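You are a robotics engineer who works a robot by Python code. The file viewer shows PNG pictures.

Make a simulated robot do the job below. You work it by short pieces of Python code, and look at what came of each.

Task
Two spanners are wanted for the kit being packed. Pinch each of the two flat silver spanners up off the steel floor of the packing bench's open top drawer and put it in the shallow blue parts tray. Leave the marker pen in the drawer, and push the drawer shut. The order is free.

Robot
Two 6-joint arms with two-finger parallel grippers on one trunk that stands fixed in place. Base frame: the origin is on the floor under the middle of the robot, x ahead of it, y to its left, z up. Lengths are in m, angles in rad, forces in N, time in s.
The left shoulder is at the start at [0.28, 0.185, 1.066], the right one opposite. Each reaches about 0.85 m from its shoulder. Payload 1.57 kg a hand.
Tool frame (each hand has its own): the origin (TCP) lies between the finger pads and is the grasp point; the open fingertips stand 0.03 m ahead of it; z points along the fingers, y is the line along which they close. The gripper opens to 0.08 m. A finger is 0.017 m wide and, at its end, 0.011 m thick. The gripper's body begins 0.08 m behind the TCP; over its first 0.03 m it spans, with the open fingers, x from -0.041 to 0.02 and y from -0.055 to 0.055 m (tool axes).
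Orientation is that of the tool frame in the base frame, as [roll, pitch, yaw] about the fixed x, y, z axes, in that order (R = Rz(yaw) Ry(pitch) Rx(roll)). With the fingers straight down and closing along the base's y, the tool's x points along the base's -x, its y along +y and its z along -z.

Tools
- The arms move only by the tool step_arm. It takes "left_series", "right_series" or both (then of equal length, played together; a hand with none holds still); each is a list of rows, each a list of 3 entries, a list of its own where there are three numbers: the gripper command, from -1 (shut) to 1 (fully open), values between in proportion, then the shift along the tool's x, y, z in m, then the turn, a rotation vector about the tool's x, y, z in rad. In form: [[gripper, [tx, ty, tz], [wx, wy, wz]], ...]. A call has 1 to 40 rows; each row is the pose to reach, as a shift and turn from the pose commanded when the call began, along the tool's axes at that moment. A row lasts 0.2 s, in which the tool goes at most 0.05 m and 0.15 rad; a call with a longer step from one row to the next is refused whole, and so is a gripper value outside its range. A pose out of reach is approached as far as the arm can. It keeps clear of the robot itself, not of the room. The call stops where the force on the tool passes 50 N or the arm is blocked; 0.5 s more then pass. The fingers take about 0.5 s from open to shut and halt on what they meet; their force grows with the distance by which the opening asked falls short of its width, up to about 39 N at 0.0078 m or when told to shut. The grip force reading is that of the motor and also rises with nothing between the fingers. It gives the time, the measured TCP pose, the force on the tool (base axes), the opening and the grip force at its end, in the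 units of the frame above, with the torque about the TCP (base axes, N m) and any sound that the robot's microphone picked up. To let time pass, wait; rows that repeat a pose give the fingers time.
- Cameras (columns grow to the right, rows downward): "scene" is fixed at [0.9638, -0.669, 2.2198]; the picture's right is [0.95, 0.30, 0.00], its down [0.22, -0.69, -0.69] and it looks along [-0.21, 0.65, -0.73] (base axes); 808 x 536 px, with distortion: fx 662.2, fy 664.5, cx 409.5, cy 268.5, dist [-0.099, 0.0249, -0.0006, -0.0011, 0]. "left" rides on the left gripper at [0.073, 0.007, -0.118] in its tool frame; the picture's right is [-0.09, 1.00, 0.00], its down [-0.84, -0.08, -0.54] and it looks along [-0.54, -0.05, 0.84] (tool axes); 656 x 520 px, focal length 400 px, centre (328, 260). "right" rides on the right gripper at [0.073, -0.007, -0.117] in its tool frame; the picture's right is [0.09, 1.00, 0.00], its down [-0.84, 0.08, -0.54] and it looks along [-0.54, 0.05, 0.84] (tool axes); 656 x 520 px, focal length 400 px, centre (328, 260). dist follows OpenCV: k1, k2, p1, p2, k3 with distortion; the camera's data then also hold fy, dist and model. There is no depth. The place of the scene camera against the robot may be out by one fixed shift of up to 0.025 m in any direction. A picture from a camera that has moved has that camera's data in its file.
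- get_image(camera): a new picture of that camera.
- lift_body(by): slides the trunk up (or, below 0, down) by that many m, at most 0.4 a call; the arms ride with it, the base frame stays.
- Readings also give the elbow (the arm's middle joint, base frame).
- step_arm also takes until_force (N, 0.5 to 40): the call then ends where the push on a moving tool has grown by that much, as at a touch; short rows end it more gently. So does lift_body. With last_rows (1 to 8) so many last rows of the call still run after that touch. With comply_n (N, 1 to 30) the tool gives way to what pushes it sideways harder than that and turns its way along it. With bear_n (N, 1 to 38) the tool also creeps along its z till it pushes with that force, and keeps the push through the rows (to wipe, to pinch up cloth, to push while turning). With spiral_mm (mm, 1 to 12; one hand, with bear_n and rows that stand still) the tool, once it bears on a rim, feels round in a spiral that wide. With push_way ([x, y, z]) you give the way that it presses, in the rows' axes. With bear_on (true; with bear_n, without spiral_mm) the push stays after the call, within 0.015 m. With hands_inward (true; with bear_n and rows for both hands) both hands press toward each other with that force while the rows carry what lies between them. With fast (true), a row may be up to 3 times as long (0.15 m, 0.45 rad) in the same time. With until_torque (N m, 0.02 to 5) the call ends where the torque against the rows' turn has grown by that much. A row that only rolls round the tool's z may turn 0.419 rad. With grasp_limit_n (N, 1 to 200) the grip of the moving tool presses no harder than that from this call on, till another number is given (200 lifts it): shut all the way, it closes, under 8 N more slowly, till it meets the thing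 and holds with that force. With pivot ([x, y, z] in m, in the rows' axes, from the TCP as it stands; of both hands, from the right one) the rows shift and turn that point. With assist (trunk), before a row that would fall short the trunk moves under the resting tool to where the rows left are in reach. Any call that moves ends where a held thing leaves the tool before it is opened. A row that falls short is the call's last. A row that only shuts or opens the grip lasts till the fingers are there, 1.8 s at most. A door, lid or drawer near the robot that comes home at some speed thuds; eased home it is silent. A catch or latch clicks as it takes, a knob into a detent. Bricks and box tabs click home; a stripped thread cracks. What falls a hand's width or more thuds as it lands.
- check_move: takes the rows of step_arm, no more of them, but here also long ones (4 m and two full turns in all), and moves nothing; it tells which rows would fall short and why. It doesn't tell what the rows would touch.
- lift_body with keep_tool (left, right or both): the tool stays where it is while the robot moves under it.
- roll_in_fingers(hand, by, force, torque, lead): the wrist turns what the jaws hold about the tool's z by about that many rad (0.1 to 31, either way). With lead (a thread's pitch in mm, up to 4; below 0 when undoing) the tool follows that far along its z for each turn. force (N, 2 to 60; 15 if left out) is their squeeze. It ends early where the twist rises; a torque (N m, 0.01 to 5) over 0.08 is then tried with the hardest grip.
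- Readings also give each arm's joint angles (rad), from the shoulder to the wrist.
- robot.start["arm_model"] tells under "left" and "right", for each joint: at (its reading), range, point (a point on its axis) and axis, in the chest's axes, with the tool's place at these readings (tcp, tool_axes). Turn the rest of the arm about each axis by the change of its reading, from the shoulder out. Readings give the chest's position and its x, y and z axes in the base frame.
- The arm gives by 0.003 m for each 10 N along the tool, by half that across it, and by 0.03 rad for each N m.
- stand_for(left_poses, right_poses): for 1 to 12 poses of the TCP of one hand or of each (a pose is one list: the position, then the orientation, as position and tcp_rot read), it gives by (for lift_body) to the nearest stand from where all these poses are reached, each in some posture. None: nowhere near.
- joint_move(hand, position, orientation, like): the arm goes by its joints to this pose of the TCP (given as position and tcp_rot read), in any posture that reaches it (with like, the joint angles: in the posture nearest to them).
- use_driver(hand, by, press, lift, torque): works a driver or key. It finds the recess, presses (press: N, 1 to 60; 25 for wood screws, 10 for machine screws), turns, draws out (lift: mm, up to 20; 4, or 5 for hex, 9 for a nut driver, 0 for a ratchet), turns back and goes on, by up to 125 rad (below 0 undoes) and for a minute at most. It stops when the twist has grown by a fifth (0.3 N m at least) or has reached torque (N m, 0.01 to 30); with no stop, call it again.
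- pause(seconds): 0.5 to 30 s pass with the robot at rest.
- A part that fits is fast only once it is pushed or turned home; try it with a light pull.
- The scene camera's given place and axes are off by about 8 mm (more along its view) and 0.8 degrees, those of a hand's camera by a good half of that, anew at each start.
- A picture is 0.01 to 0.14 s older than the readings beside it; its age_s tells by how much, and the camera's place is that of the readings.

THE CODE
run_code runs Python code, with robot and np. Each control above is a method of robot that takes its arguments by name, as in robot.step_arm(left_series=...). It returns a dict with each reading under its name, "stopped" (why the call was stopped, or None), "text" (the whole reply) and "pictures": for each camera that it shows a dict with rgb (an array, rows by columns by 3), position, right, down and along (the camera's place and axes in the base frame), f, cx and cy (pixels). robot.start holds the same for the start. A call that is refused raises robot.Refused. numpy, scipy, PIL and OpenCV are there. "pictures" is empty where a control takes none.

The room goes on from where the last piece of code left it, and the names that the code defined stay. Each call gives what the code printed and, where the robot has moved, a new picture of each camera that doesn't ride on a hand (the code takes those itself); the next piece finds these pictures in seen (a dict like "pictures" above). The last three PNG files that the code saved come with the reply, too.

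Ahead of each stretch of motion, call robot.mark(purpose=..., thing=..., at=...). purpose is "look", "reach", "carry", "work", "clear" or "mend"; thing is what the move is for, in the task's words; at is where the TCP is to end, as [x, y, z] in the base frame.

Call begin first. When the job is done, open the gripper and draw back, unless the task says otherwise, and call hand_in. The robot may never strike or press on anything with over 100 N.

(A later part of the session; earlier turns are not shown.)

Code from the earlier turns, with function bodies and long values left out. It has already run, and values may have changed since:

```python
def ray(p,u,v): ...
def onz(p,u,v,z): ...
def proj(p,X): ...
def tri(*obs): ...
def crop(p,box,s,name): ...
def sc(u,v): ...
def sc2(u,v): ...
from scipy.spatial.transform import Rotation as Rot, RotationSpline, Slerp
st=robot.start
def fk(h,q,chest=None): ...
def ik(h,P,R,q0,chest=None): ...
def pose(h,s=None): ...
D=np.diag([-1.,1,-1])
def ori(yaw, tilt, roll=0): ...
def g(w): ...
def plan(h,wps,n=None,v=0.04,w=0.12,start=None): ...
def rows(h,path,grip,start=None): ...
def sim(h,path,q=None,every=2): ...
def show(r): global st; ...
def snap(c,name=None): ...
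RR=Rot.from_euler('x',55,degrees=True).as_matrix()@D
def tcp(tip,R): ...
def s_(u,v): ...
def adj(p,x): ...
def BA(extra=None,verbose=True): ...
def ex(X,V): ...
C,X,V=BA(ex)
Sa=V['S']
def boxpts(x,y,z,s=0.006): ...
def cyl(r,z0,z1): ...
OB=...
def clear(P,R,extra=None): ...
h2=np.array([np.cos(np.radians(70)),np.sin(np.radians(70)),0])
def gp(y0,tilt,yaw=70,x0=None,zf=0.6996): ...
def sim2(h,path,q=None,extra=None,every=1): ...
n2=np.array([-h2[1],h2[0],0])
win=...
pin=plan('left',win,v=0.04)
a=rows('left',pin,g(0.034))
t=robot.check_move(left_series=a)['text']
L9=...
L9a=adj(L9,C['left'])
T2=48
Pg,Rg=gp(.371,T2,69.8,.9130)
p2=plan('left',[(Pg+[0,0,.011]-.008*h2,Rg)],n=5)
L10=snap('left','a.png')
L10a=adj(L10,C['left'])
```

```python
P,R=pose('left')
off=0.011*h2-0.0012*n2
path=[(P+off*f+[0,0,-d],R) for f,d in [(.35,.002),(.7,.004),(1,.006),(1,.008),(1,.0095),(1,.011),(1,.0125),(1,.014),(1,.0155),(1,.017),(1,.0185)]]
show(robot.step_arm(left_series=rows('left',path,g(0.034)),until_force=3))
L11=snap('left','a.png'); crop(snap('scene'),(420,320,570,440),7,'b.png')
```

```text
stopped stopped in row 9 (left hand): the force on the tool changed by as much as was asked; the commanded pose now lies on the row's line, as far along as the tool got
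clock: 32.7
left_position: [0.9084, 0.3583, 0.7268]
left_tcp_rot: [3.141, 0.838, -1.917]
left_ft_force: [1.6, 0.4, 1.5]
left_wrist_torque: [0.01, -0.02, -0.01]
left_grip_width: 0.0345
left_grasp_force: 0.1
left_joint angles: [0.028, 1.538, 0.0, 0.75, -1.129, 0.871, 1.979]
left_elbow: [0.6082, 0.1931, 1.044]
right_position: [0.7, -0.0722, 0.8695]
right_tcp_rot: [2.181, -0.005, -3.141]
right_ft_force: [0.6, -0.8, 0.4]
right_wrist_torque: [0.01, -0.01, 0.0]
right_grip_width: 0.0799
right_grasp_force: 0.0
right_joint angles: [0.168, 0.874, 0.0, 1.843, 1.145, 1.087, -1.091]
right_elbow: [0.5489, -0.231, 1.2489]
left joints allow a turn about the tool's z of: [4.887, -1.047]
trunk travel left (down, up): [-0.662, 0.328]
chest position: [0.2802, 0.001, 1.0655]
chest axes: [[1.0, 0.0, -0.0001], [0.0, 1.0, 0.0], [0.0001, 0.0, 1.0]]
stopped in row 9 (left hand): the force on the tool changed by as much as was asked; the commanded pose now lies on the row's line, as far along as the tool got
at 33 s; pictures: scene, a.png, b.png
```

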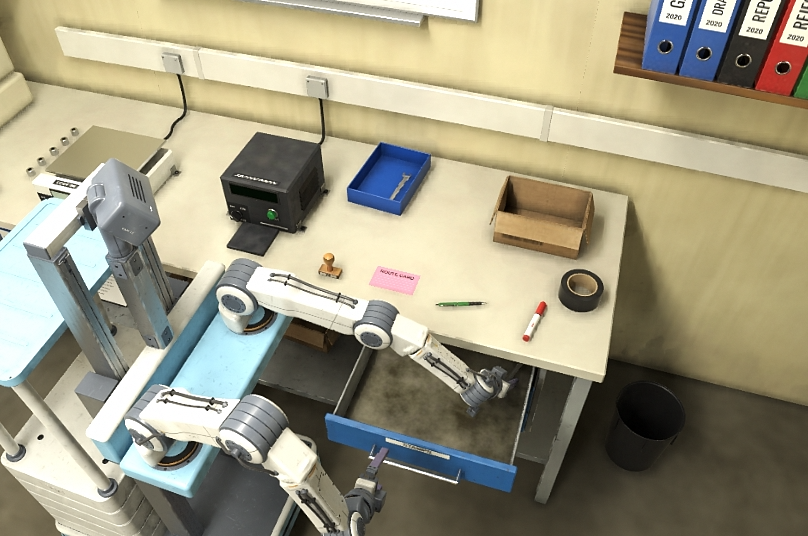

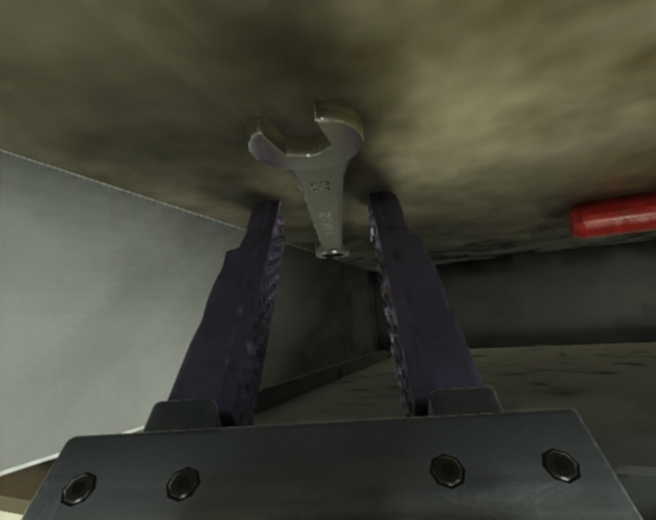

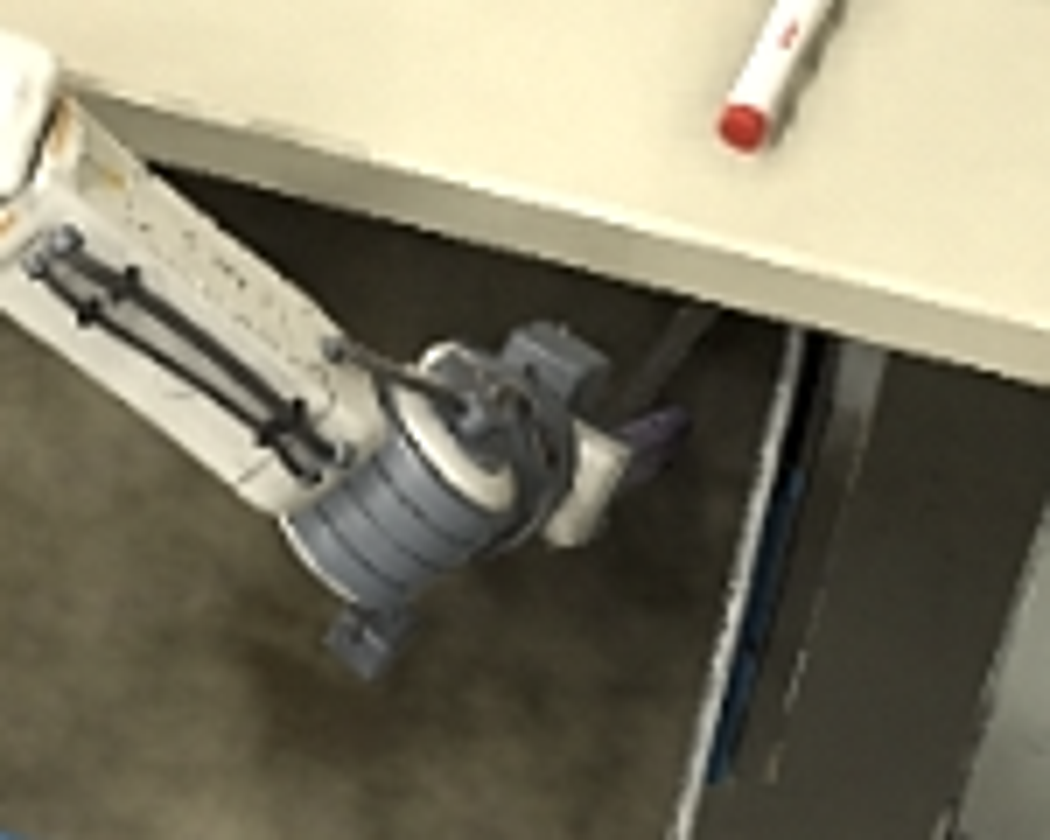

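```python
show(robot.step_arm(left_series=[[g(0.018),[0,0,0],[0,0,0]],[-1,[0,0,0],[0,0,0]]]))
L12=snap('left','a.png')
G2=pose('left')
if 0.009<st['left_grip_width']<0.02 and not st['stopped']:
    robot.mark(purpose='carry',thing='second spanner to the blue parts tray',at=[0.382,0.84,0.893])
    P,R=G2
    path=[(P-h2*b+[-s,0,z],R) for b,s,z in [(.002,0,.004),(.010,.002,.011),(.024,.006,.017),(.034,.010,.020)]]
    print([clear(*p)[0] for p in path])
    show(robot.step_arm(left_series=rows('left',path,-1)))
    L13=snap('left','b.png'); crop(snap('right'),(320,160,500,320),6,'c.png')
```

```text
stopped None
clock: 33.4
left_position: [0.9085, 0.3583, 0.7269]
left_tcp_rot: [3.141, 0.838, -1.917]
left_ft_force: [-0.5, 0.4, 1.5]
left_mean force: [0.12, 0.04, 0.85]
left_wrist_torque: [0.03, -0.04, -0.01]
left_grip_width: 0.013
left_grasp_force: 39.0
left_joint angles: [0.028, 1.538, 0.0, 0.75, -1.129, 0.871, 1.979]
left_elbow: [0.6082, 0.1931, 1.044]
right_position: [0.7, -0.0723, 0.8697]
right_tcp_rot: [2.181, -0.005, -3.141]
right_ft_force: [0.9, 0.0, 0.5]
right_mean force: [-0.16, 0.05, -0.15]
right_wrist_torque: [0.0, 0.0, 0.0]
right_grip_width: 0.0799
right_grasp_force: 0.1
right_joint angles: [0.168, 0.874, 0.0, 1.843, 1.145, 1.087, -1.091]
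right_elbow: [0.5489, -0.231, 1.2489]
left joints allow a turn about the tool's z of: [4.887, -1.047]
trunk travel left (down, up): [-0.662, 0.328]
chest position: [0.2802, 0.001, 1.0655]
chest axes: [[1.0, 0.0, -0.0001], [0.0, 1.0, 0.0], [0.0001, 0.0, 1.0]]
[(0.012, 'side', 'bench'), (0.015, 'side', 'bench'), (0.028, 'side', 'bench'), (0.037, 'side', 'bench')]
stopped None
clock: 34.8
left_position: [0.8874, 0.3279, 0.7467]
left_tcp_rot: [3.141, 0.835, -1.913]
left_ft_force: [-0.5, -0.9, -0.8]
left_wrist_torque: [-0.01, 0.01, 0.03]
left_grip_width: 0.013
left_grasp_force: 38.8
left_joint angles: [-0.028, 1.391, 0.0, 1.016, -1.197, 0.86, 2.145]
left_elbow: [0.6098, 0.1767, 1.0881]
right_position: [0.7001, -0.0722, 0.8696]
right_tcp_rot: [2.181, -0.005, -3.139]
right_ft_force: [0.1, -0.1, 0.0]
right_wrist_torque: [-0.03, -0.02, 0.02]
right_grip_width: 0.0799
right_grasp_force: 0.1
right_joint angles: [0.168, 0.874, 0.0, 1.843, 1.145, 1.087, -1.091]
right_elbow: [0.5489, -0.231, 1.2489]
left joints allow a turn about the tool's z of: [5.061, -0.873]
trunk travel left (down, up): [-0.662, 0.328]
chest position: [0.2802, 0.001, 1.0655]
chest axes: [[1.0, 0.0001, -0.0001], [-0.0001, 1.0, 0.0], [0.0001, 0.0, 1.0]]
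at 35 s; pictures: scene, a.png, b.png, c.png
```

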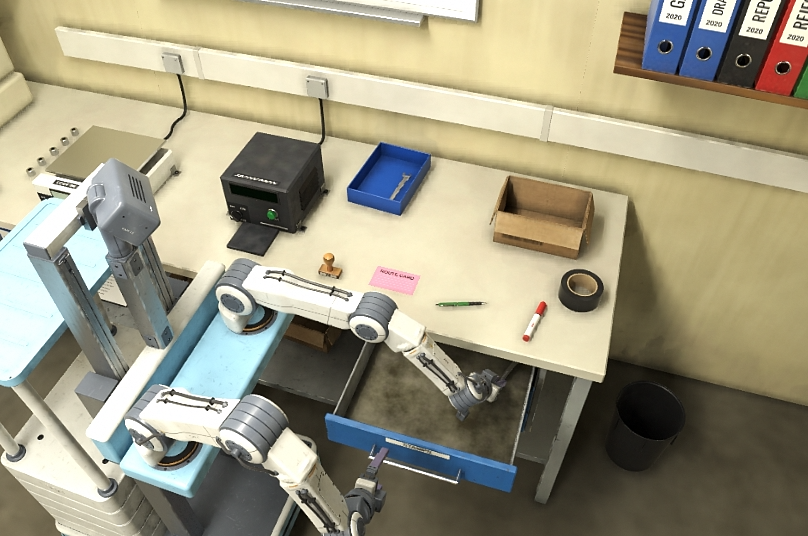

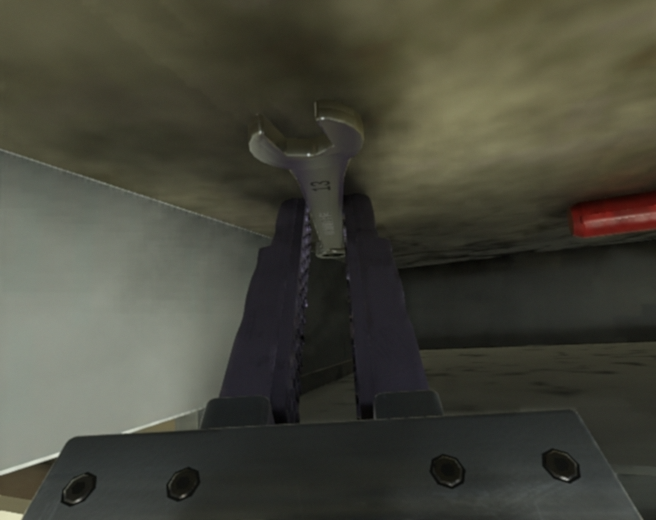

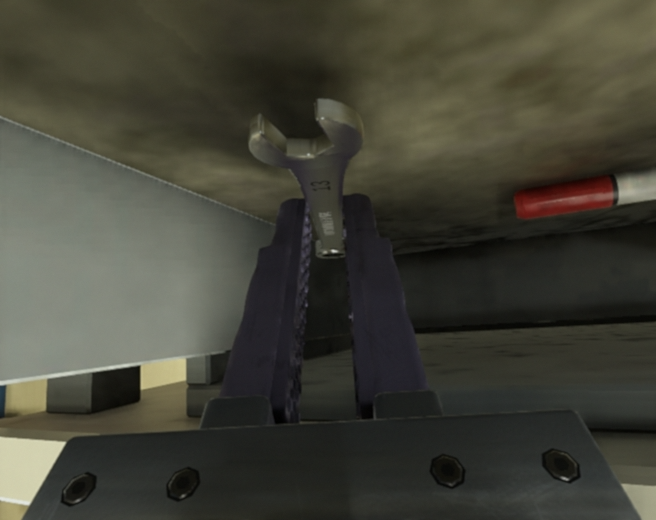

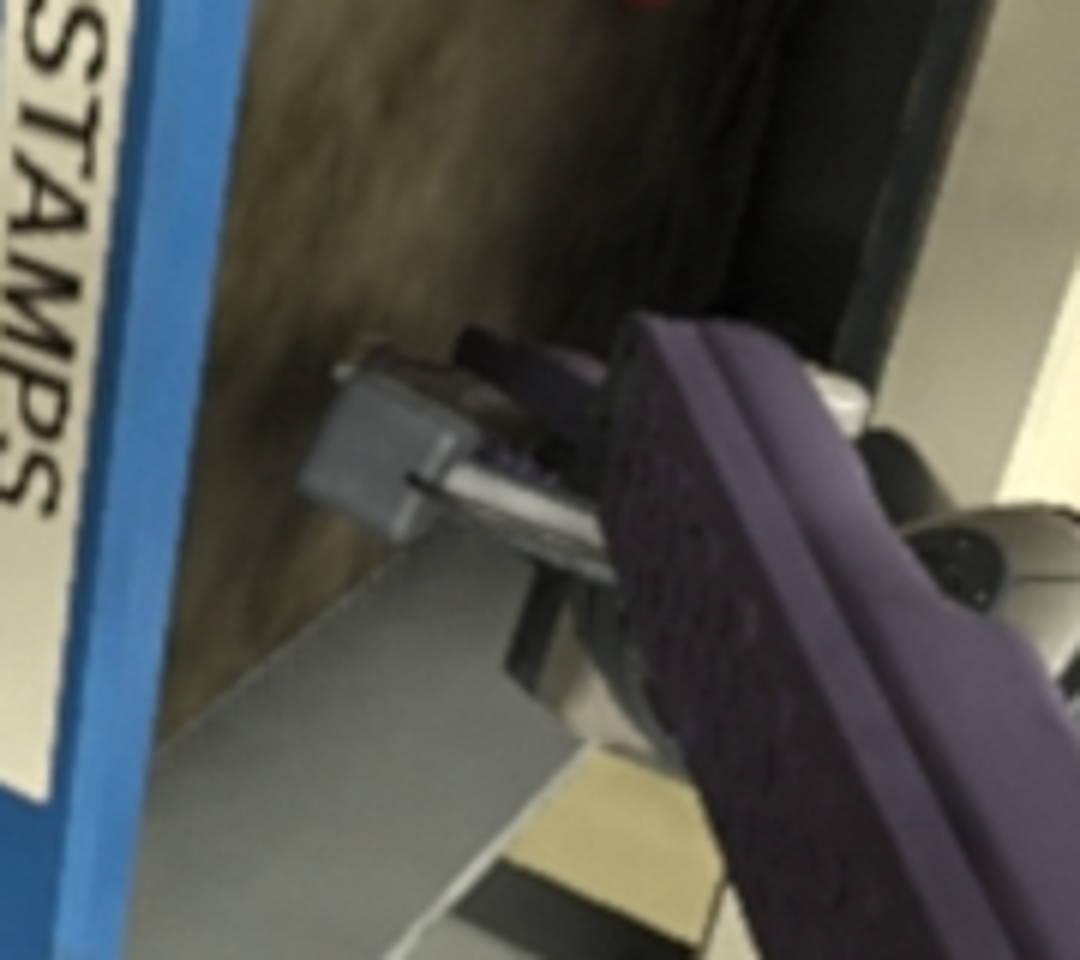

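```python
Pg2,Rg2=G2
c=Pg2+Rg2@[.0065,0,.0282]; print(c)
held=(np.array([c+a*h2+b*n2+[0,0,z] for a in np.linspace(-.072,.114,20) for b in (-.014,.014) for z in (-.003,.008)])-Pg2)@Rg2
wout=[([0.845,0.265,0.78],ori(56,43)),([0.815,0.205,0.85],ori(50,42)),([0.79,0.23,0.95],ori(52,43)),([0.70,0.48,1.015],ori(68,46)),([0.54,0.70,1.015],ori(85,48)),([0.381,0.838,0.975],ori(95,48))]
po=plan('left',wout,v=0.033)
q=sim2('left',po,None,held)
a=rows('left',po,-1); print(robot.check_move(left_series=a)['text'])
sim2('left',plan('left',[([0.378,0.845,0.893],ori(95,48))],start=po[-1]),q,held)
```

```text
[0.91412158 0.37393305 0.7032041 ]
0 [0.883 0.321 0.749] [-0.04  1.36  0.    1.09 -1.22  0.83  2.17] 0.0 (0.027, 'held', 'rwall')
1 [0.869 0.302 0.757] [-0.06  1.26  0.    1.27 -1.3   0.76  2.25] 0.0 (0.033, 'cam', 'front')
2 [0.852 0.277 0.771] [-0.09  1.16  0.    1.45 -1.4   0.69  2.33] 0.0 (0.021, 'cam', 'front')
3 [0.839 0.254 0.789] [-0.12  1.07  0.    1.58 -1.46  0.65  2.37] 0.0 (0.02, 'cam', 'front')
4 [0.829 0.227 0.811] [-0.17  0.99  0.    1.66 -1.44  0.65  2.37] 0.0 (0.02, 'cam', 'front')
5 [0.819 0.208 0.837] [-0.21  0.91  0.    1.72 -1.41  0.65  2.34] 0.0 (0.035, 'held', 'bench')
6 [0.811 0.206 0.865] [-0.22  0.82  0.    1.78 -1.38  0.65  2.29] 0.0 (0.034, 'held', 'bench')
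7 [0.803 0.212 0.901] [-0.21  0.72  0.    1.82 -1.31  0.67  2.21] 0.0 (0.028, 'held', 'bench')
8 [0.796 0.222 0.934] [-0.2   0.64  0.    1.85 -1.25  0.69  2.13] 0.0 (0.037, 'held', 'bench')
9 [0.788 0.233 0.953] [-0.18  0.58  0.    1.88 -1.23  0.7   2.09] 0.0 (0.053, 'held', 'bench')
10 [0.779 0.251 0.966] [-0.15  0.54  0.    1.91 -1.22  0.71  2.07] 0.0 (0.066, 'held', 'bench')
11 [0.77  0.276 0.978] [-0.1   0.5   0.    1.93 -1.22  0.71  2.05] 0.0 (0.079, 'held', 'bench')
12 [0.76  0.306 0.988] [-0.03  0.46  0.    1.96 -1.23  0.7   2.03] 0.0 (0.09, 'held', 'bench')
13 [0.75  0.34  0.997] [ 0.04  0.43  0.    1.97 -1.24  0.68  2.  ] 0.0 (0.1, 'held', 'bench')
14 [0.739 0.376 1.005] [ 0.13  0.41  0.    1.98 -1.26  0.65  1.97] 0.0 (0.108, 'held', 'bench')
15 [0.727 0.411 1.01 ] [ 0.21  0.4   0.    1.99 -1.28  0.62  1.95] 0.0 (0.114, 'held', 'bench')
16 [0.715 0.446 1.014] [ 0.3   0.39  0.    1.98 -1.3   0.59  1.93] 0.0 (0.118, 'held', 'bench')
17 [0.702 0.477 1.015] [ 0.37  0.39  0.    1.98 -1.33  0.57  1.92] 0.0 (0.121, 'held', 'bench')
18 [0.687 0.505 1.015] [ 0.44  0.4   0.    1.97 -1.35  0.54  1.91] 0.0 (0.121, 'held', 'bench')
19 [0.671 0.533 1.015] [ 0.51  0.4   0.    1.97 -1.37  0.52  1.91] 0.0 (0.122, 'held', 'bench')
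20 [0.653 0.56  1.015] [ 0.59  0.41  0.    1.96 -1.4   0.5   1.9 ] 0.0 (0.114, 'cam', 'stamp')
21 [0.634 0.587 1.015] [ 0.66  0.42  0.    1.94 -1.41  0.48  1.89] 0.0 (0.101, 'cam', 'stamp')
22 [0.613 0.614 1.015] [ 0.73  0.43  0.    1.93 -1.43  0.45  1.88] 0.0 (0.088, 'cam', 'stamp')
23 [0.593 0.64  1.015] [ 0.8   0.45  0.    1.9  -1.44  0.43  1.86] 0.0 (0.075, 'cam', 'stamp')
24 [0.571 0.665 1.015] [ 0.86  0.47  0.    1.87 -1.44  0.41  1.83] 0.0 (0.066, 'cam', 'stamp')
25 [0.55  0.69  1.015] [ 0.93  0.49  0.    1.84 -1.43  0.39  1.8 ] 0.0 (0.067, 'cam', 'stamp')
26 [0.528 0.713 1.015] [ 0.99  0.51  0.    1.8  -1.42  0.37  1.76] 0.0 (0.075, 'fing', 'traynear')
27 [0.505 0.736 1.012] [ 1.05  0.54  0.    1.76 -1.4   0.35  1.72] 0.0 (0.068, 'held', 'traynear')
28 [0.482 0.757 1.007] [ 1.11  0.57  0.    1.72 -1.38  0.33  1.68] 0.0 (0.063, 'held', 'traynear')
29 [0.458 0.779 1.   ] [ 1.17  0.61  0.    1.67 -1.37  0.3   1.64] 0.0 (0.057, 'held', 'traynear')
30 [0.433 0.799 0.992] [ 1.23  0.66  0.    1.62 -1.35  0.28  1.6 ] 0.0 (0.049, 'held', 'traynear')
31 [0.407 0.819 0.984] [ 1.28  0.7   0.    1.56 -1.31  0.26  1.54] 0.0 (0.04, 'held', 'traynear')
32 [0.388 0.833 0.977] [ 1.32  0.74  0.    1.52 -1.27  0.25  1.49] 0.0 (0.036, 'held', 'traynear')
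33 [0.381 0.838 0.975] [ 1.34  0.75  0.    1.5  -1.26  0.25  1.47] 0.0 (0.035, 'held', 'traynear')
every row is in reach
0 [0.381 0.839 0.968] [ 1.34  0.76  0.    1.5  -1.31  0.24  1.52] 0.0 (0.03, 'held', 'traynear')
1 [0.38  0.84  0.948] [ 1.34  0.8   0.    1.5  -1.48  0.24  1.7 ] 0.0 (0.019, 'held', 'traynear')
2 [0.379 0.843 0.92 ] [ 1.34  0.86  0.    1.5  -1.7   0.23  1.92] 0.0 (0.021, 'held', 'traynear')
3 [0.378 0.844 0.9  ] [ 1.35  0.91  0.    1.49 -1.85  0.24  2.07] 0.0 (0.01, 'held', 'bench')
4 [0.378 0.845 0.893] [ 1.35  0.92  0.    1.48 -1.89  0.24  2.11] 0.0 (0.003, 'held', 'bench')
at 35 s; pictures: scene
```

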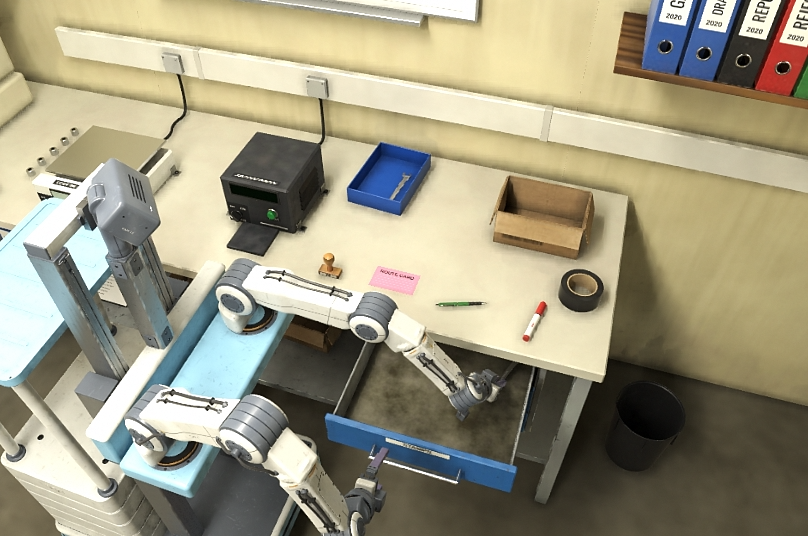

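```python
wout[0]=([0.845,0.266,0.787],ori(56,43)); wout[1]=([0.815,0.205,0.855],ori(50,42))
po=plan('left',wout,v=0.034)
print(min(clear(*p,held)[0] for p in po),len(po))
show(robot.step_arm(left_series=rows('left',po,-1)))
L14=snap('left','a.png'); crop(snap('scene'),(320,110,470,260),6,'b.png')
```

```text
(0.026, 'cam', 'front') 33
stopped None
clock: 42.1
left_position: [0.3846, 0.837, 0.9768]
left_tcp_rot: [3.14, 0.844, -1.492]
left_ft_force: [0.1, -0.1, -0.9]
left_wrist_torque: [-0.04, -0.01, -0.01]
left_grip_width: 0.013
left_grasp_force: 39.0
left_joint angles: [1.332, 0.749, 0.0, 1.508, -1.293, 0.244, 1.499]
left_elbow: [0.3386, 0.4274, 1.2826]
right_position: [0.7, -0.0721, 0.8696]
right_tcp_rot: [2.181, -0.005, -3.139]
right_ft_force: [-0.1, 0.3, -0.2]
right_wrist_torque: [0.0, 0.0, 0.0]
right_grip_width: 0.0799
right_grasp_force: 0.1
right_joint angles: [0.168, 0.874, 0.0, 1.843, 1.145, 1.087, -1.091]
right_elbow: [0.5489, -0.231, 1.2489]
left joints allow a turn about the tool's z of: [4.538, -1.571]
trunk travel left (down, up): [-0.662, 0.328]
chest position: [0.2802, 0.0011, 1.0655]
chest axes: [[1.0, 0.0, -0.0001], [0.0, 1.0, -0.0001], [0.0001, 0.0001, 1.0]]
at 42 s; pictures: scene, a.png, b.png
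```

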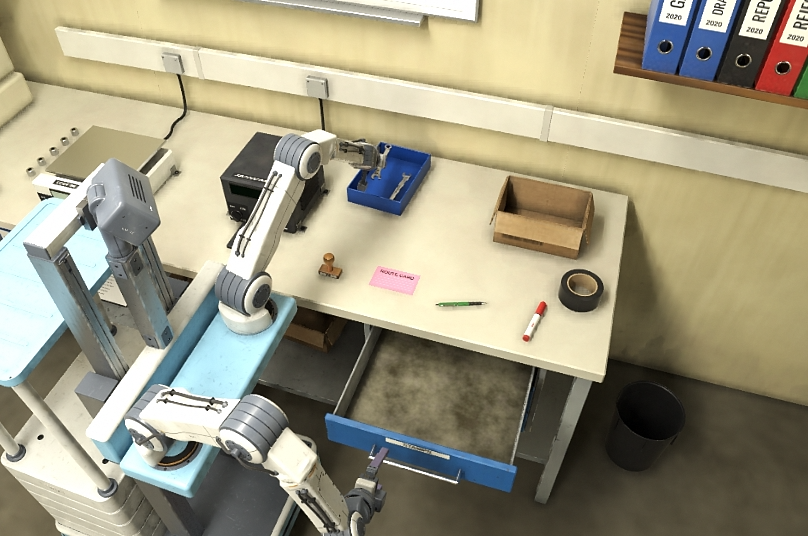

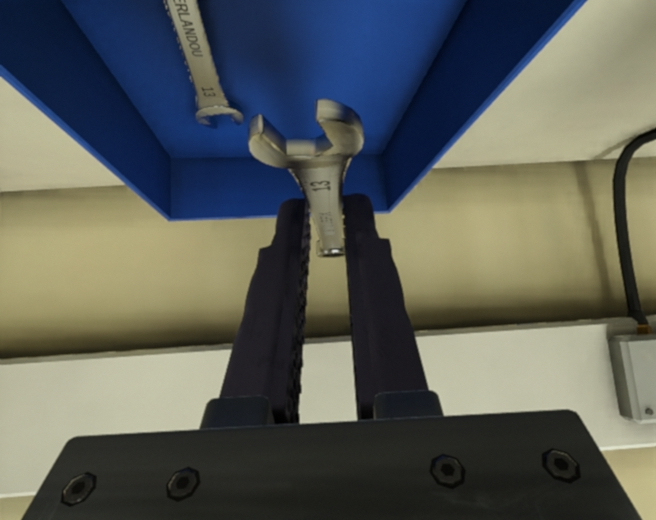

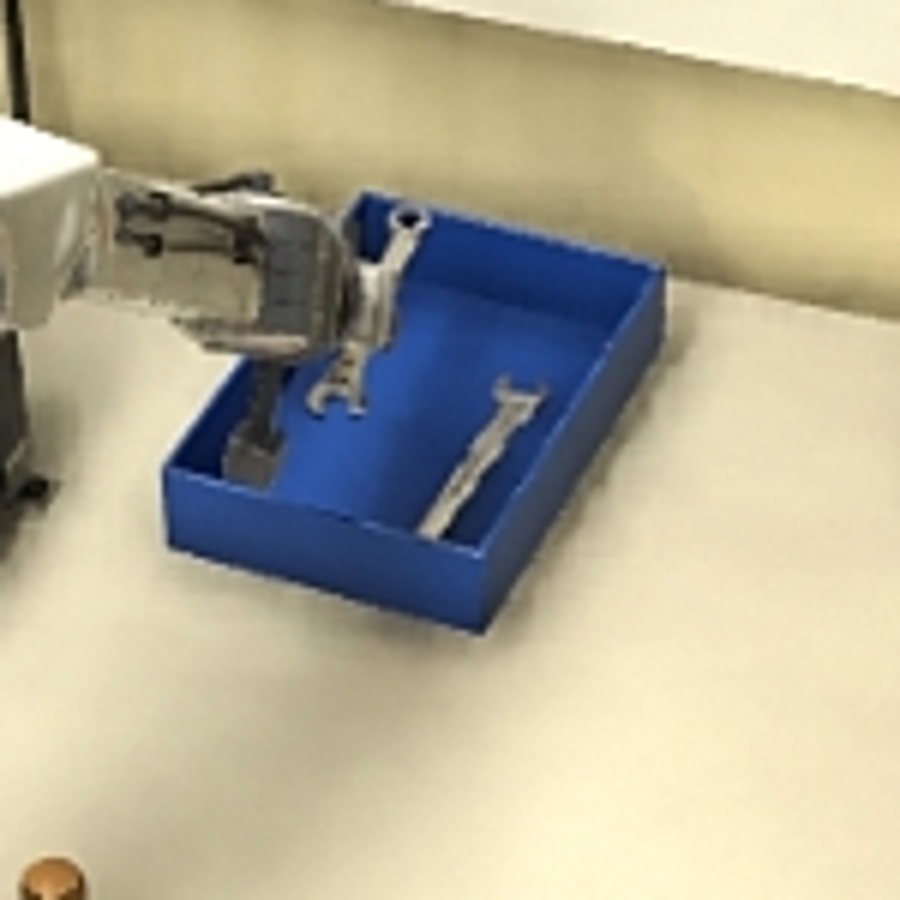

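```python
pl=plan('left',[([0.380,0.843,0.904],ori(94.5,48))],n=5)
print([clear(*p)[0] for p in pl])
show(robot.step_arm(left_series=rows('left',pl,-1)))
if not st['stopped']:
    P,R=pose('left')
    path=[(P+[0,0,-d],R) for d in np.r_[.004,.007,np.arange(.009,.024,.002)]]
    show(robot.step_arm(left_series=rows('left',path,-1),until_force=2.5))
L15=snap('left','a.png')
crop(snap('scene'),(320,110,470,260),6,'b.png')
```

```text
[(0.075, 'cam', 'traynear'), (0.062, 'cam', 'traynear'), (0.04, 'fing', 'bench'), (0.022, 'fing', 'bench'), (0.016, 'fing', 'bench')]
stopped None
clock: 43.7
left_position: [0.3796, 0.845, 0.9035]
left_tcp_rot: [-3.139, 0.835, -1.489]
left_ft_force: [-0.4, -0.5, -0.9]
left_wrist_torque: [-0.05, 0.01, -0.02]
left_grip_width: 0.013
left_grasp_force: 39.2
left_joint angles: [1.347, 0.901, 0.0, 1.482, -1.803, 0.227, 2.018]
left_elbow: [0.3449, 0.4574, 1.2434]
right_position: [0.7001, -0.0722, 0.8696]
right_tcp_rot: [2.181, -0.005, -3.141]
right_ft_force: [0.4, -0.3, 0.0]
right_wrist_torque: [0.01, 0.0, 0.0]
right_grip_width: 0.0799
right_grasp_force: 0.0
right_joint angles: [0.168, 0.874, 0.0, 1.843, 1.145, 1.087, -1.091]
right_elbow: [0.5489, -0.231, 1.2489]
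left joints allow a turn about the tool's z of: [5.061, -1.047]
trunk travel left (down, up): [-0.662, 0.328]
chest position: [0.2802, 0.0011, 1.0655]
chest axes: [[1.0, 0.0, -0.0001], [0.0, 1.0, -0.0001], [0.0001, 0.0001, 1.0]]
stopped stopped in row 8 (left hand): the force on the tool changed by as much as was asked; the commanded pose now lies on the row's line, as far along as the tool got
clock: 45.8
left_position: [0.3797, 0.8451, 0.8905]
left_tcp_rot: [-3.141, 0.836, -1.492]
left_ft_force: [0.5, -0.7, 0.5]
left_wrist_torque: [0.07, 0.03, 0.01]
left_grip_width: 0.013
left_grasp_force: 39.2
left_joint angles: [1.347, 0.93, 0.0, 1.478, -1.915, 0.236, 2.129]
left_elbow: [0.3428, 0.4666, 1.236]
right_position: [0.7, -0.0722, 0.8695]
right_tcp_rot: [2.181, -0.005, -3.141]
right_ft_force: [-0.2, -0.3, 0.4]
right_wrist_torque: [-0.02, 0.0, 0.01]
right_grip_width: 0.0799
right_grasp_force: 0.1
right_joint angles: [0.168, 0.874, 0.0, 1.843, 1.145, 1.087, -1.091]
right_elbow: [0.5489, -0.231, 1.2489]
left joints allow a turn about the tool's z of: [5.061, -0.873]
trunk travel left (down, up): [-0.661, 0.329]
chest position: [0.2802, 0.0011, 1.0655]
chest axes: [[1.0, 0.0, -0.0001], [0.0, 1.0, 0.0], [0.0001, 0.0, 1.0]]
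stopped in row 8 (left hand): the force on the tool changed by as much as was asked; the commanded pose now lies on the row's line, as far along as the tool got
at 46 s; pictures: scene, a.png, b.png
```

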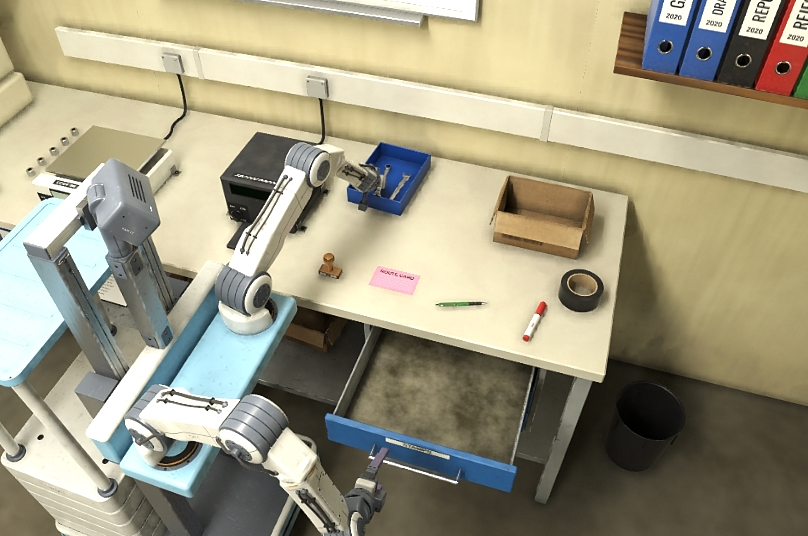

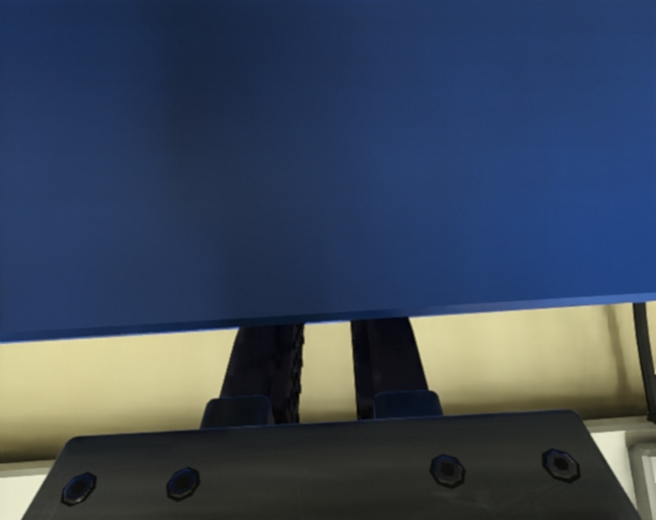

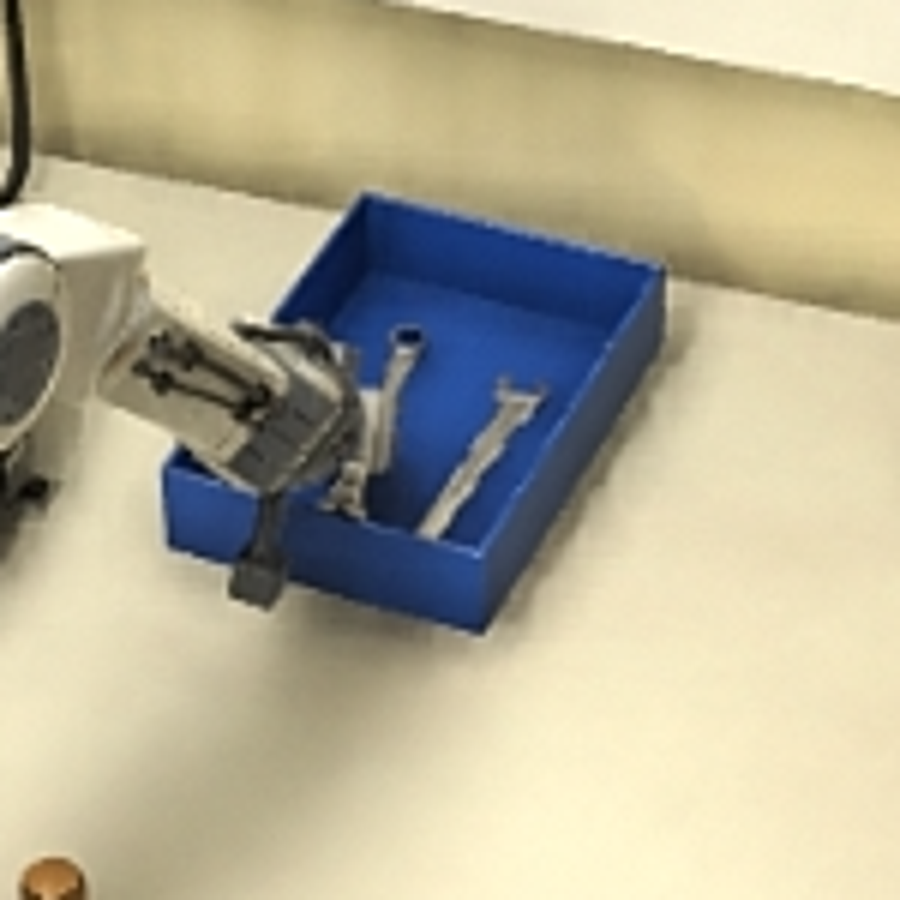

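```python
P,R=pose('left')
robot.mark(purpose='clear',thing='second spanner in the blue parts tray',at=[0.39,0.74,1.07])
path=[(P+[0,0,.0005],R),(P+[0,0,.001],R),(P+[0,0,.002],R)]+plan('left',[(P+[0,-.015,.08],ori(94,44)),([0.39,0.74,1.07],ori(88,20))],n=9)
print(min(clear(*p)[0] for p in path[4:]))
a=rows('left',path,g(0.034)); a[0][0]=g(0.026)
for i,w in zip(range(-4,0),(.045,.06,.07,.08)): a[i][0]=g(w)
show(robot.step_arm(left_series=a))
L16=snap('left','a.png')
Pp=tcp([0.735,0.045,0.768],RR)
robot.mark(purpose='reach',thing='front of the open top drawer',at=Pp.tolist())
pr=plan('right',[(Pp,RR)],n=7)
b=rows('right',pr,-1)
for i,x in enumerate((.6,.2,-.2,-.6)): b[i][0]=x
show(robot.step_arm(right_series=b))
R16=snap('right','b.png'); crop(snap('scene'),(300,290,620,520),4,'c.png')
```

```text
(0.036, 'fing', 'bench')
stopped None
clock: 49.2
left_position: [0.3889, 0.7379, 1.0694]
left_tcp_rot: [-3.136, 0.353, -1.605]
left_ft_force: [0.1, -0.8, -0.5]
left_wrist_torque: [0.01, -0.02, 0.03]
left_grip_width: 0.0796
left_grasp_force: 0.1
left_joint angles: [1.353, 0.534, 0.0, 1.33, -0.073, 0.932, 0.216]
left_elbow: [0.3237, 0.3759, 1.3304]
right_position: [0.7, -0.0722, 0.8697]
right_tcp_rot: [2.181, -0.005, -3.141]
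right_ft_force: [-0.4, -0.4, 0.5]
right_wrist_torque: [0.01, -0.01, 0.03]
right_grip_width: 0.0799
right_grasp_force: 0.0
right_joint angles: [0.168, 0.874, 0.0, 1.843, 1.145, 1.087, -1.091]
right_elbow: [0.5489, -0.231, 1.2489]
left joints allow a turn about the tool's z of: [3.142, -2.793]
trunk travel left (down, up): [-0.661, 0.329]
chest position: [0.2802, 0.0011, 1.0655]
chest axes: [[1.0, 0.0, -0.0001], [0.0, 1.0, -0.0001], [0.0001, 0.0001, 1.0]]
stopped None
clock: 51.1
left_position: [0.3887, 0.738, 1.0694]
left_tcp_rot: [-3.136, 0.353, -1.605]
left_ft_force: [-0.4, 0.3, 1.1]
left_wrist_torque: [0.01, 0.03, -0.01]
left_grip_width: 0.0796
left_grasp_force: 0.1
left_joint angles: [1.354, 0.534, 0.0, 1.328, -0.073, 0.932, 0.216]
left_elbow: [0.3237, 0.3759, 1.3304]
right_position: [0.7356, 0.0201, 0.7856]
right_tcp_rot: [2.179, -0.001, -3.141]
right_ft_force: [0.0, -0.4, 0.5]
right_wrist_torque: [0.02, -0.01, -0.01]
right_grip_width: 0.0
right_grasp_force: 28.5
right_joint angles: [-0.044, 1.141, 0.0, 1.618, 1.354, 0.997, -1.11]
right_elbow: [0.5928, -0.1706, 1.1705]
right joints allow a turn about the tool's z of: [4.014, -1.92]
trunk travel left (down, up): [-0.661, 0.329]
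chest position: [0.2802, 0.0011, 1.0655]
chest axes: [[1.0, 0.0, -0.0001], [0.0, 1.0, -0.0001], [0.0001, 0.0001, 1.0]]
at 51 s; pictures: scene, a.png, b.png, c.png
```

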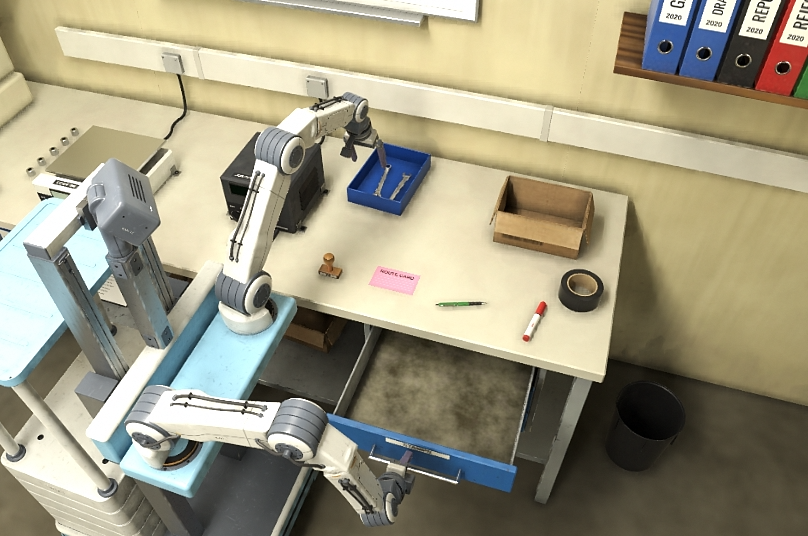

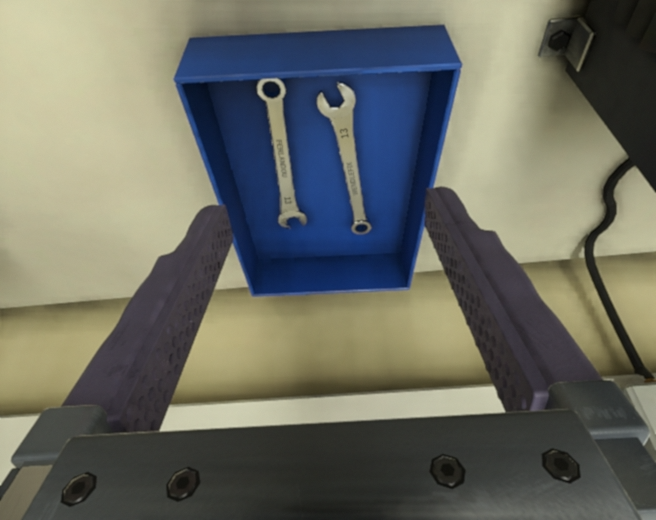

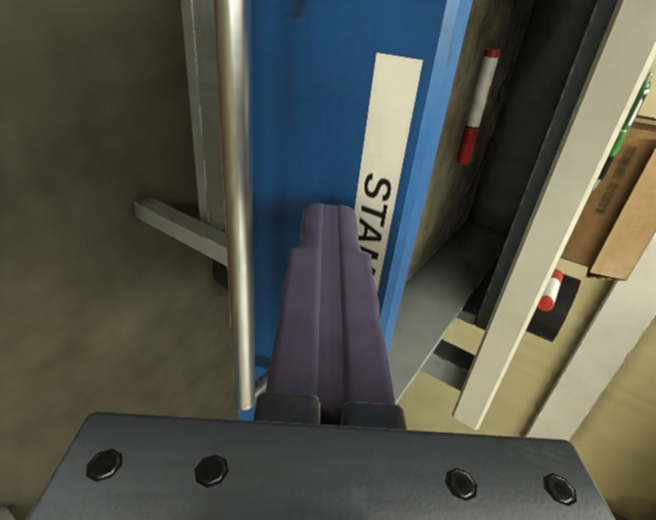

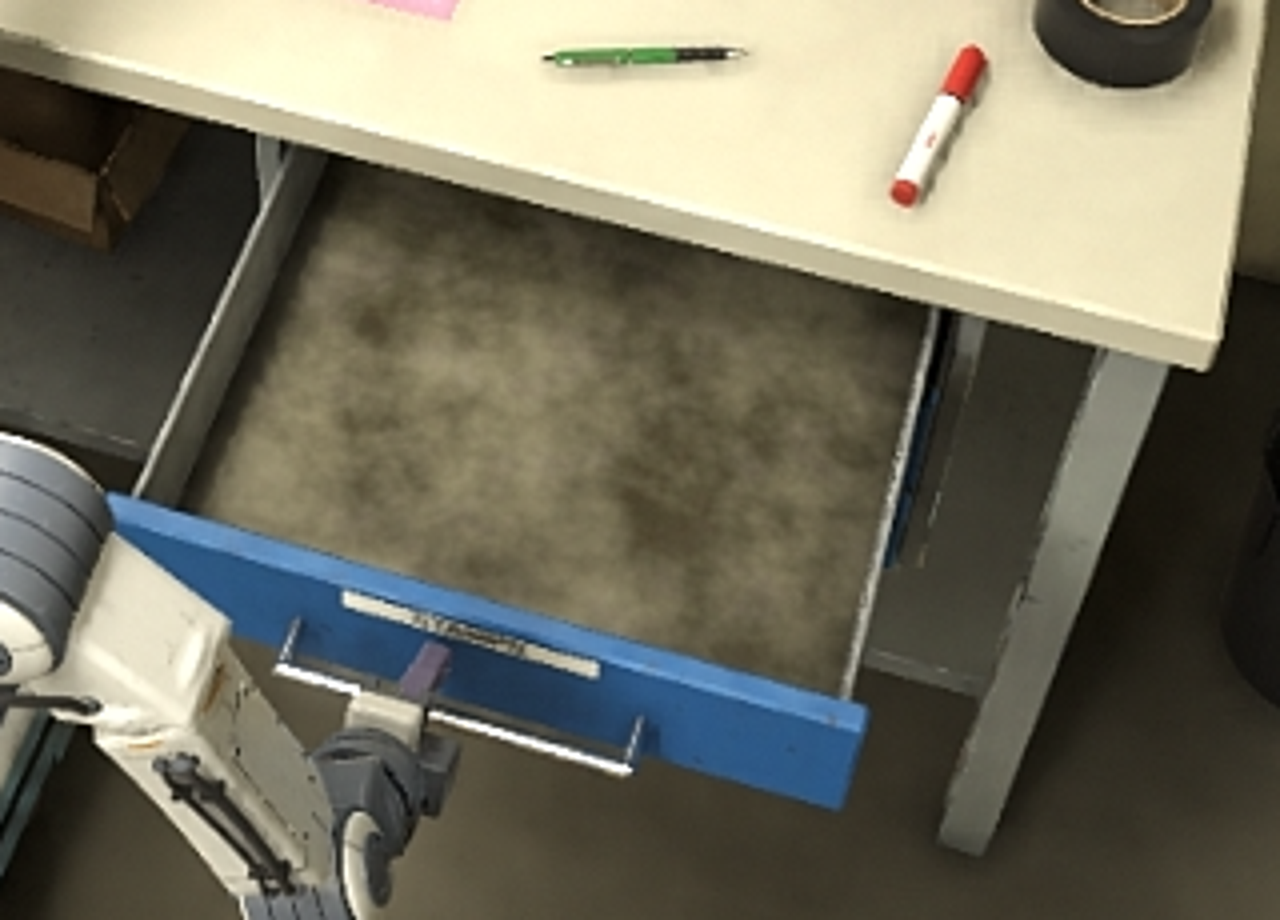

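```python
P,R=pose('right'); tip=P+0.03*R[:,2]
steps=np.array([5,5,4,4,4,4,6,8,10,12,14,16,16,16,16,16,16,16,16,14,12,10,8,7,6,5,3,1])/1000
ds=np.cumsum(steps); print(ds[-1])
def RRp(pitch): return Rot.from_euler('x',90-pitch,degrees=True).as_matrix()@D
path=[(tcp(tip+[0,d,0],RRp(35-9*d/ds[-1])),RRp(35-9*d/ds[-1])) for d in ds]
b=rows('right',path,-1)
t=robot.check_move(right_series=b+rows('right',[(tcp([tip[0],.41,tip[2]],RRp(26)),RRp(26))],-1))['text'];print(t)
robot.mark(purpose='work',thing='push the top drawer shut',at=tcp([tip[0],.375,tip[2]],RRp(26)).tolist())
if 'every row' in t:
    show(robot.step_arm(right_series=b))
    R17=snap('right','b.png'); crop(snap('scene'),(300,290,620,520),4,'c.png')
```

```text
0.27000000000000013
every row is in reach
stopped None
clock: 57.0
left_position: [0.3887, 0.7379, 1.0694]
left_tcp_rot: [-3.136, 0.353, -1.605]
left_ft_force: [-0.4, 0.6, -0.4]
left_wrist_torque: [0.02, -0.02, 0.02]
left_grip_width: 0.0796
left_grasp_force: 0.1
left_joint angles: [1.353, 0.534, 0.0, 1.328, -0.073, 0.932, 0.216]
left_elbow: [0.3237, 0.3759, 1.3304]
right_position: [0.7344, 0.287, 0.7804]
right_tcp_rot: [2.027, -0.003, 3.136]
right_ft_force: [0.8, -3.6, 2.1]
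right_wrist_torque: [0.06, 0.04, 0.02]
right_grip_width: 0.0
right_grasp_force: 28.5
right_joint angles: [-0.536, 1.375, 0.0, 1.141, 1.721, 0.894, -0.869]
right_elbow: [0.5633, -0.0216, 1.0951]
right joints allow a turn about the tool's z of: [3.84, -2.094]
trunk travel left (down, up): [-0.661, 0.329]
chest position: [0.2801, 0.001, 1.0656]
chest axes: [[1.0, 0.0, 0.0], [0.0, 1.0, 0.0], [0.0, 0.0, 1.0]]
at 57 s; pictures: scene, b.png, c.png
```

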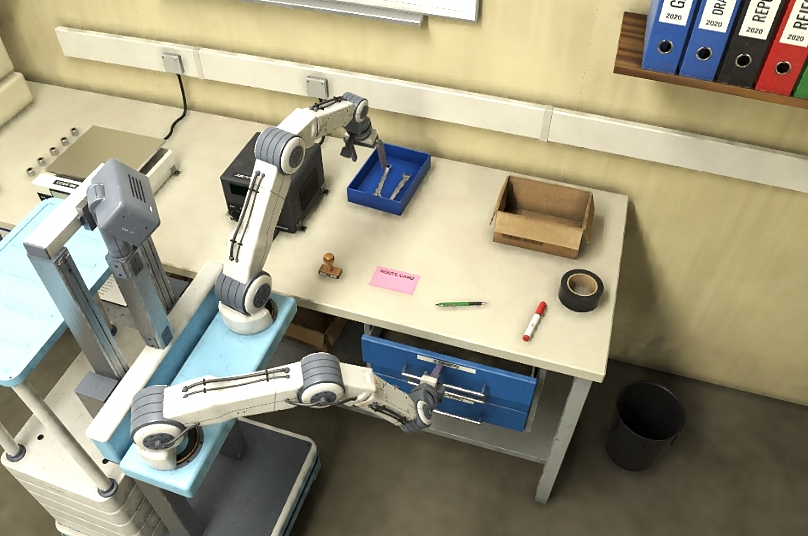

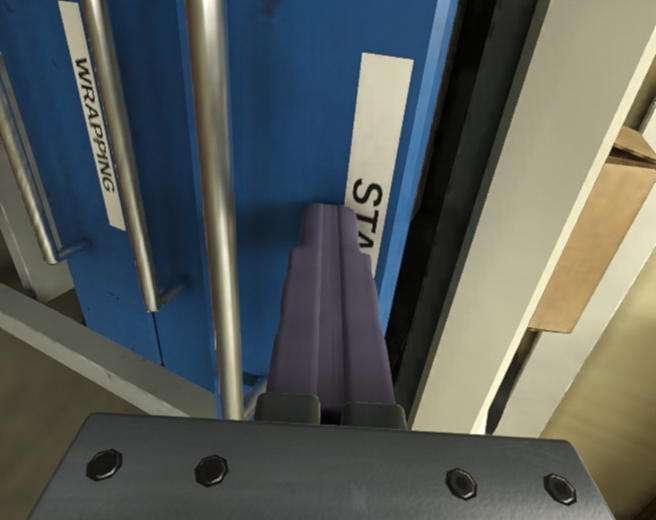

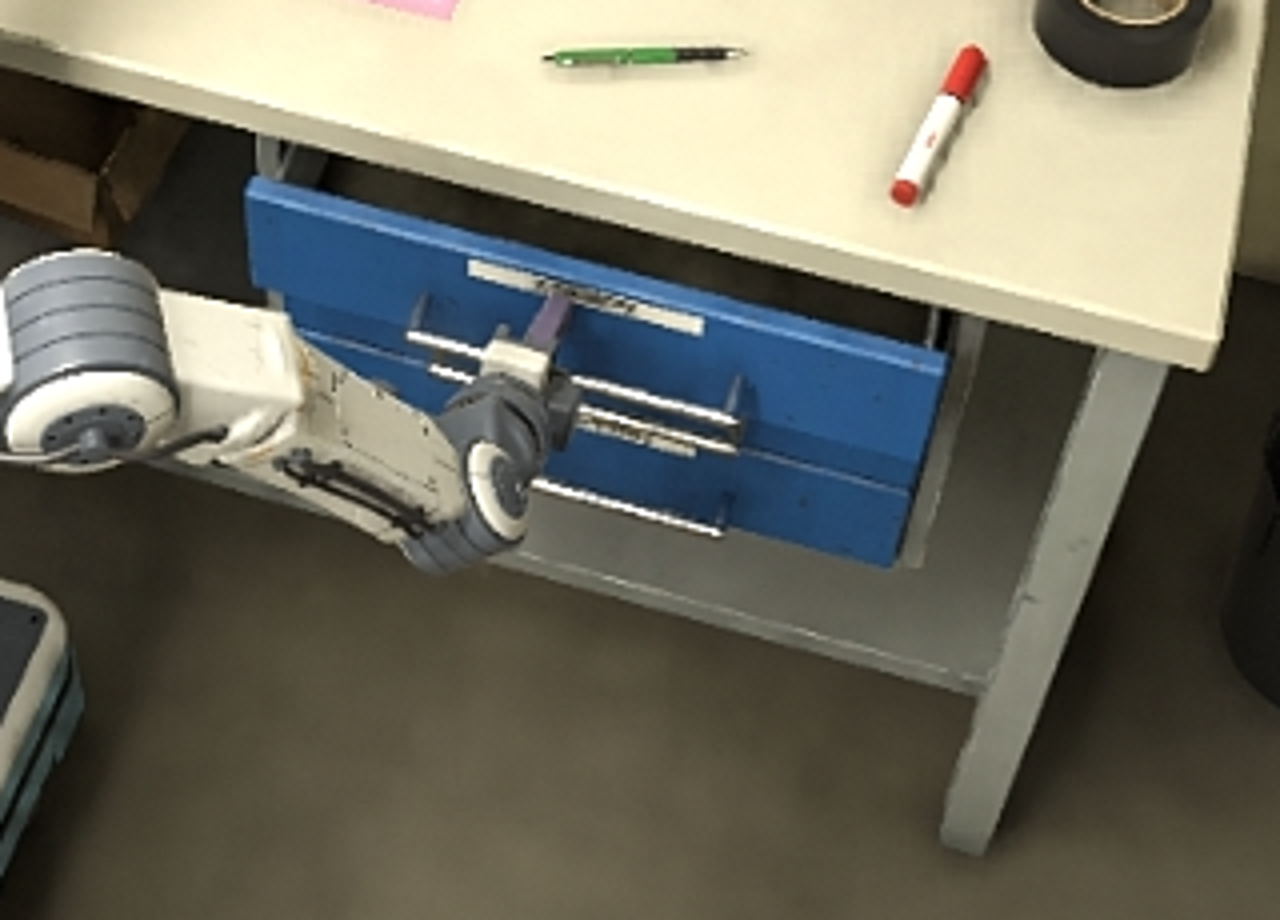

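```python
R17a=adj(R17,C['right'])
print('lower handles',tri((R17a,153,306),(Sa,300+735/4-.5,290+450/4-.5)),tri((R17a,52,260),(Sa,300+720/4-.5,290+532/4-.5)),'top',onz(Sa,300+735/4-.5,290+420/4-.5,.736))
P,R=pose('right')
path=[(P+[0,d,0],R) for d in np.arange(.004,.089,.004)]
show(robot.step_arm(right_series=rows('right',path,-1),until_force=12))
R18=snap('right','b.png'); S18=snap('scene'); crop(S18,(300,290,620,520),4,'c.png')
```

```text
lower handles (array([0.861 , 0.3367, 0.6215]), [0.001, 0.001]) (array([0.8599, 0.336 , 0.5098]), [0.0008, 0.0008]) top [0.86326006 0.28533679 0.736     ]
stopped stopped in row 16 (right hand): the force on the tool changed by as much as was asked; the commanded pose now lies on the row's line, as far along as the tool got
clock: 60.7
left_position: [0.3886, 0.738, 1.0699]
left_tcp_rot: [-3.137, 0.352, -1.603]
left_ft_force: [-0.9, 0.3, 0.7]
left_wrist_torque: [0.02, 0.01, 0.01]
left_grip_width: 0.0796
left_grasp_force: 0.0
left_joint angles: [1.354, 0.532, 0.0, 1.33, -0.073, 0.932, 0.218]
left_elbow: [0.3231, 0.3772, 1.329]
right_position: [0.7336, 0.3379, 0.7808]
right_tcp_rot: [2.028, -0.002, 3.14]
right_ft_force: [-0.5, -2.1, 1.6]
right_wrist_torque: [0.01, 0.02, 0.02]
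right_grip_width: 0.0
right_grasp_force: 28.3
right_joint angles: [-0.616, 1.457, 0.0, 0.93, 1.674, 0.826, -0.707]
right_elbow: [0.5509, 0.0068, 1.0677]
right joints allow a turn about the tool's z of: [3.665, -2.269]
trunk travel left (down, up): [-0.662, 0.328]
chest position: [0.2802, 0.0011, 1.0655]
chest axes: [[1.0, 0.0003, -0.0001], [-0.0003, 1.0, 0.0], [0.0001, 0.0, 1.0]]
heard: click
stopped in row 16 (right hand): the force on the tool changed by as much as was asked; the commanded pose now lies on the row's line, as far along as the tool got
at 61 s; pictures: scene, b.png, c.png
```

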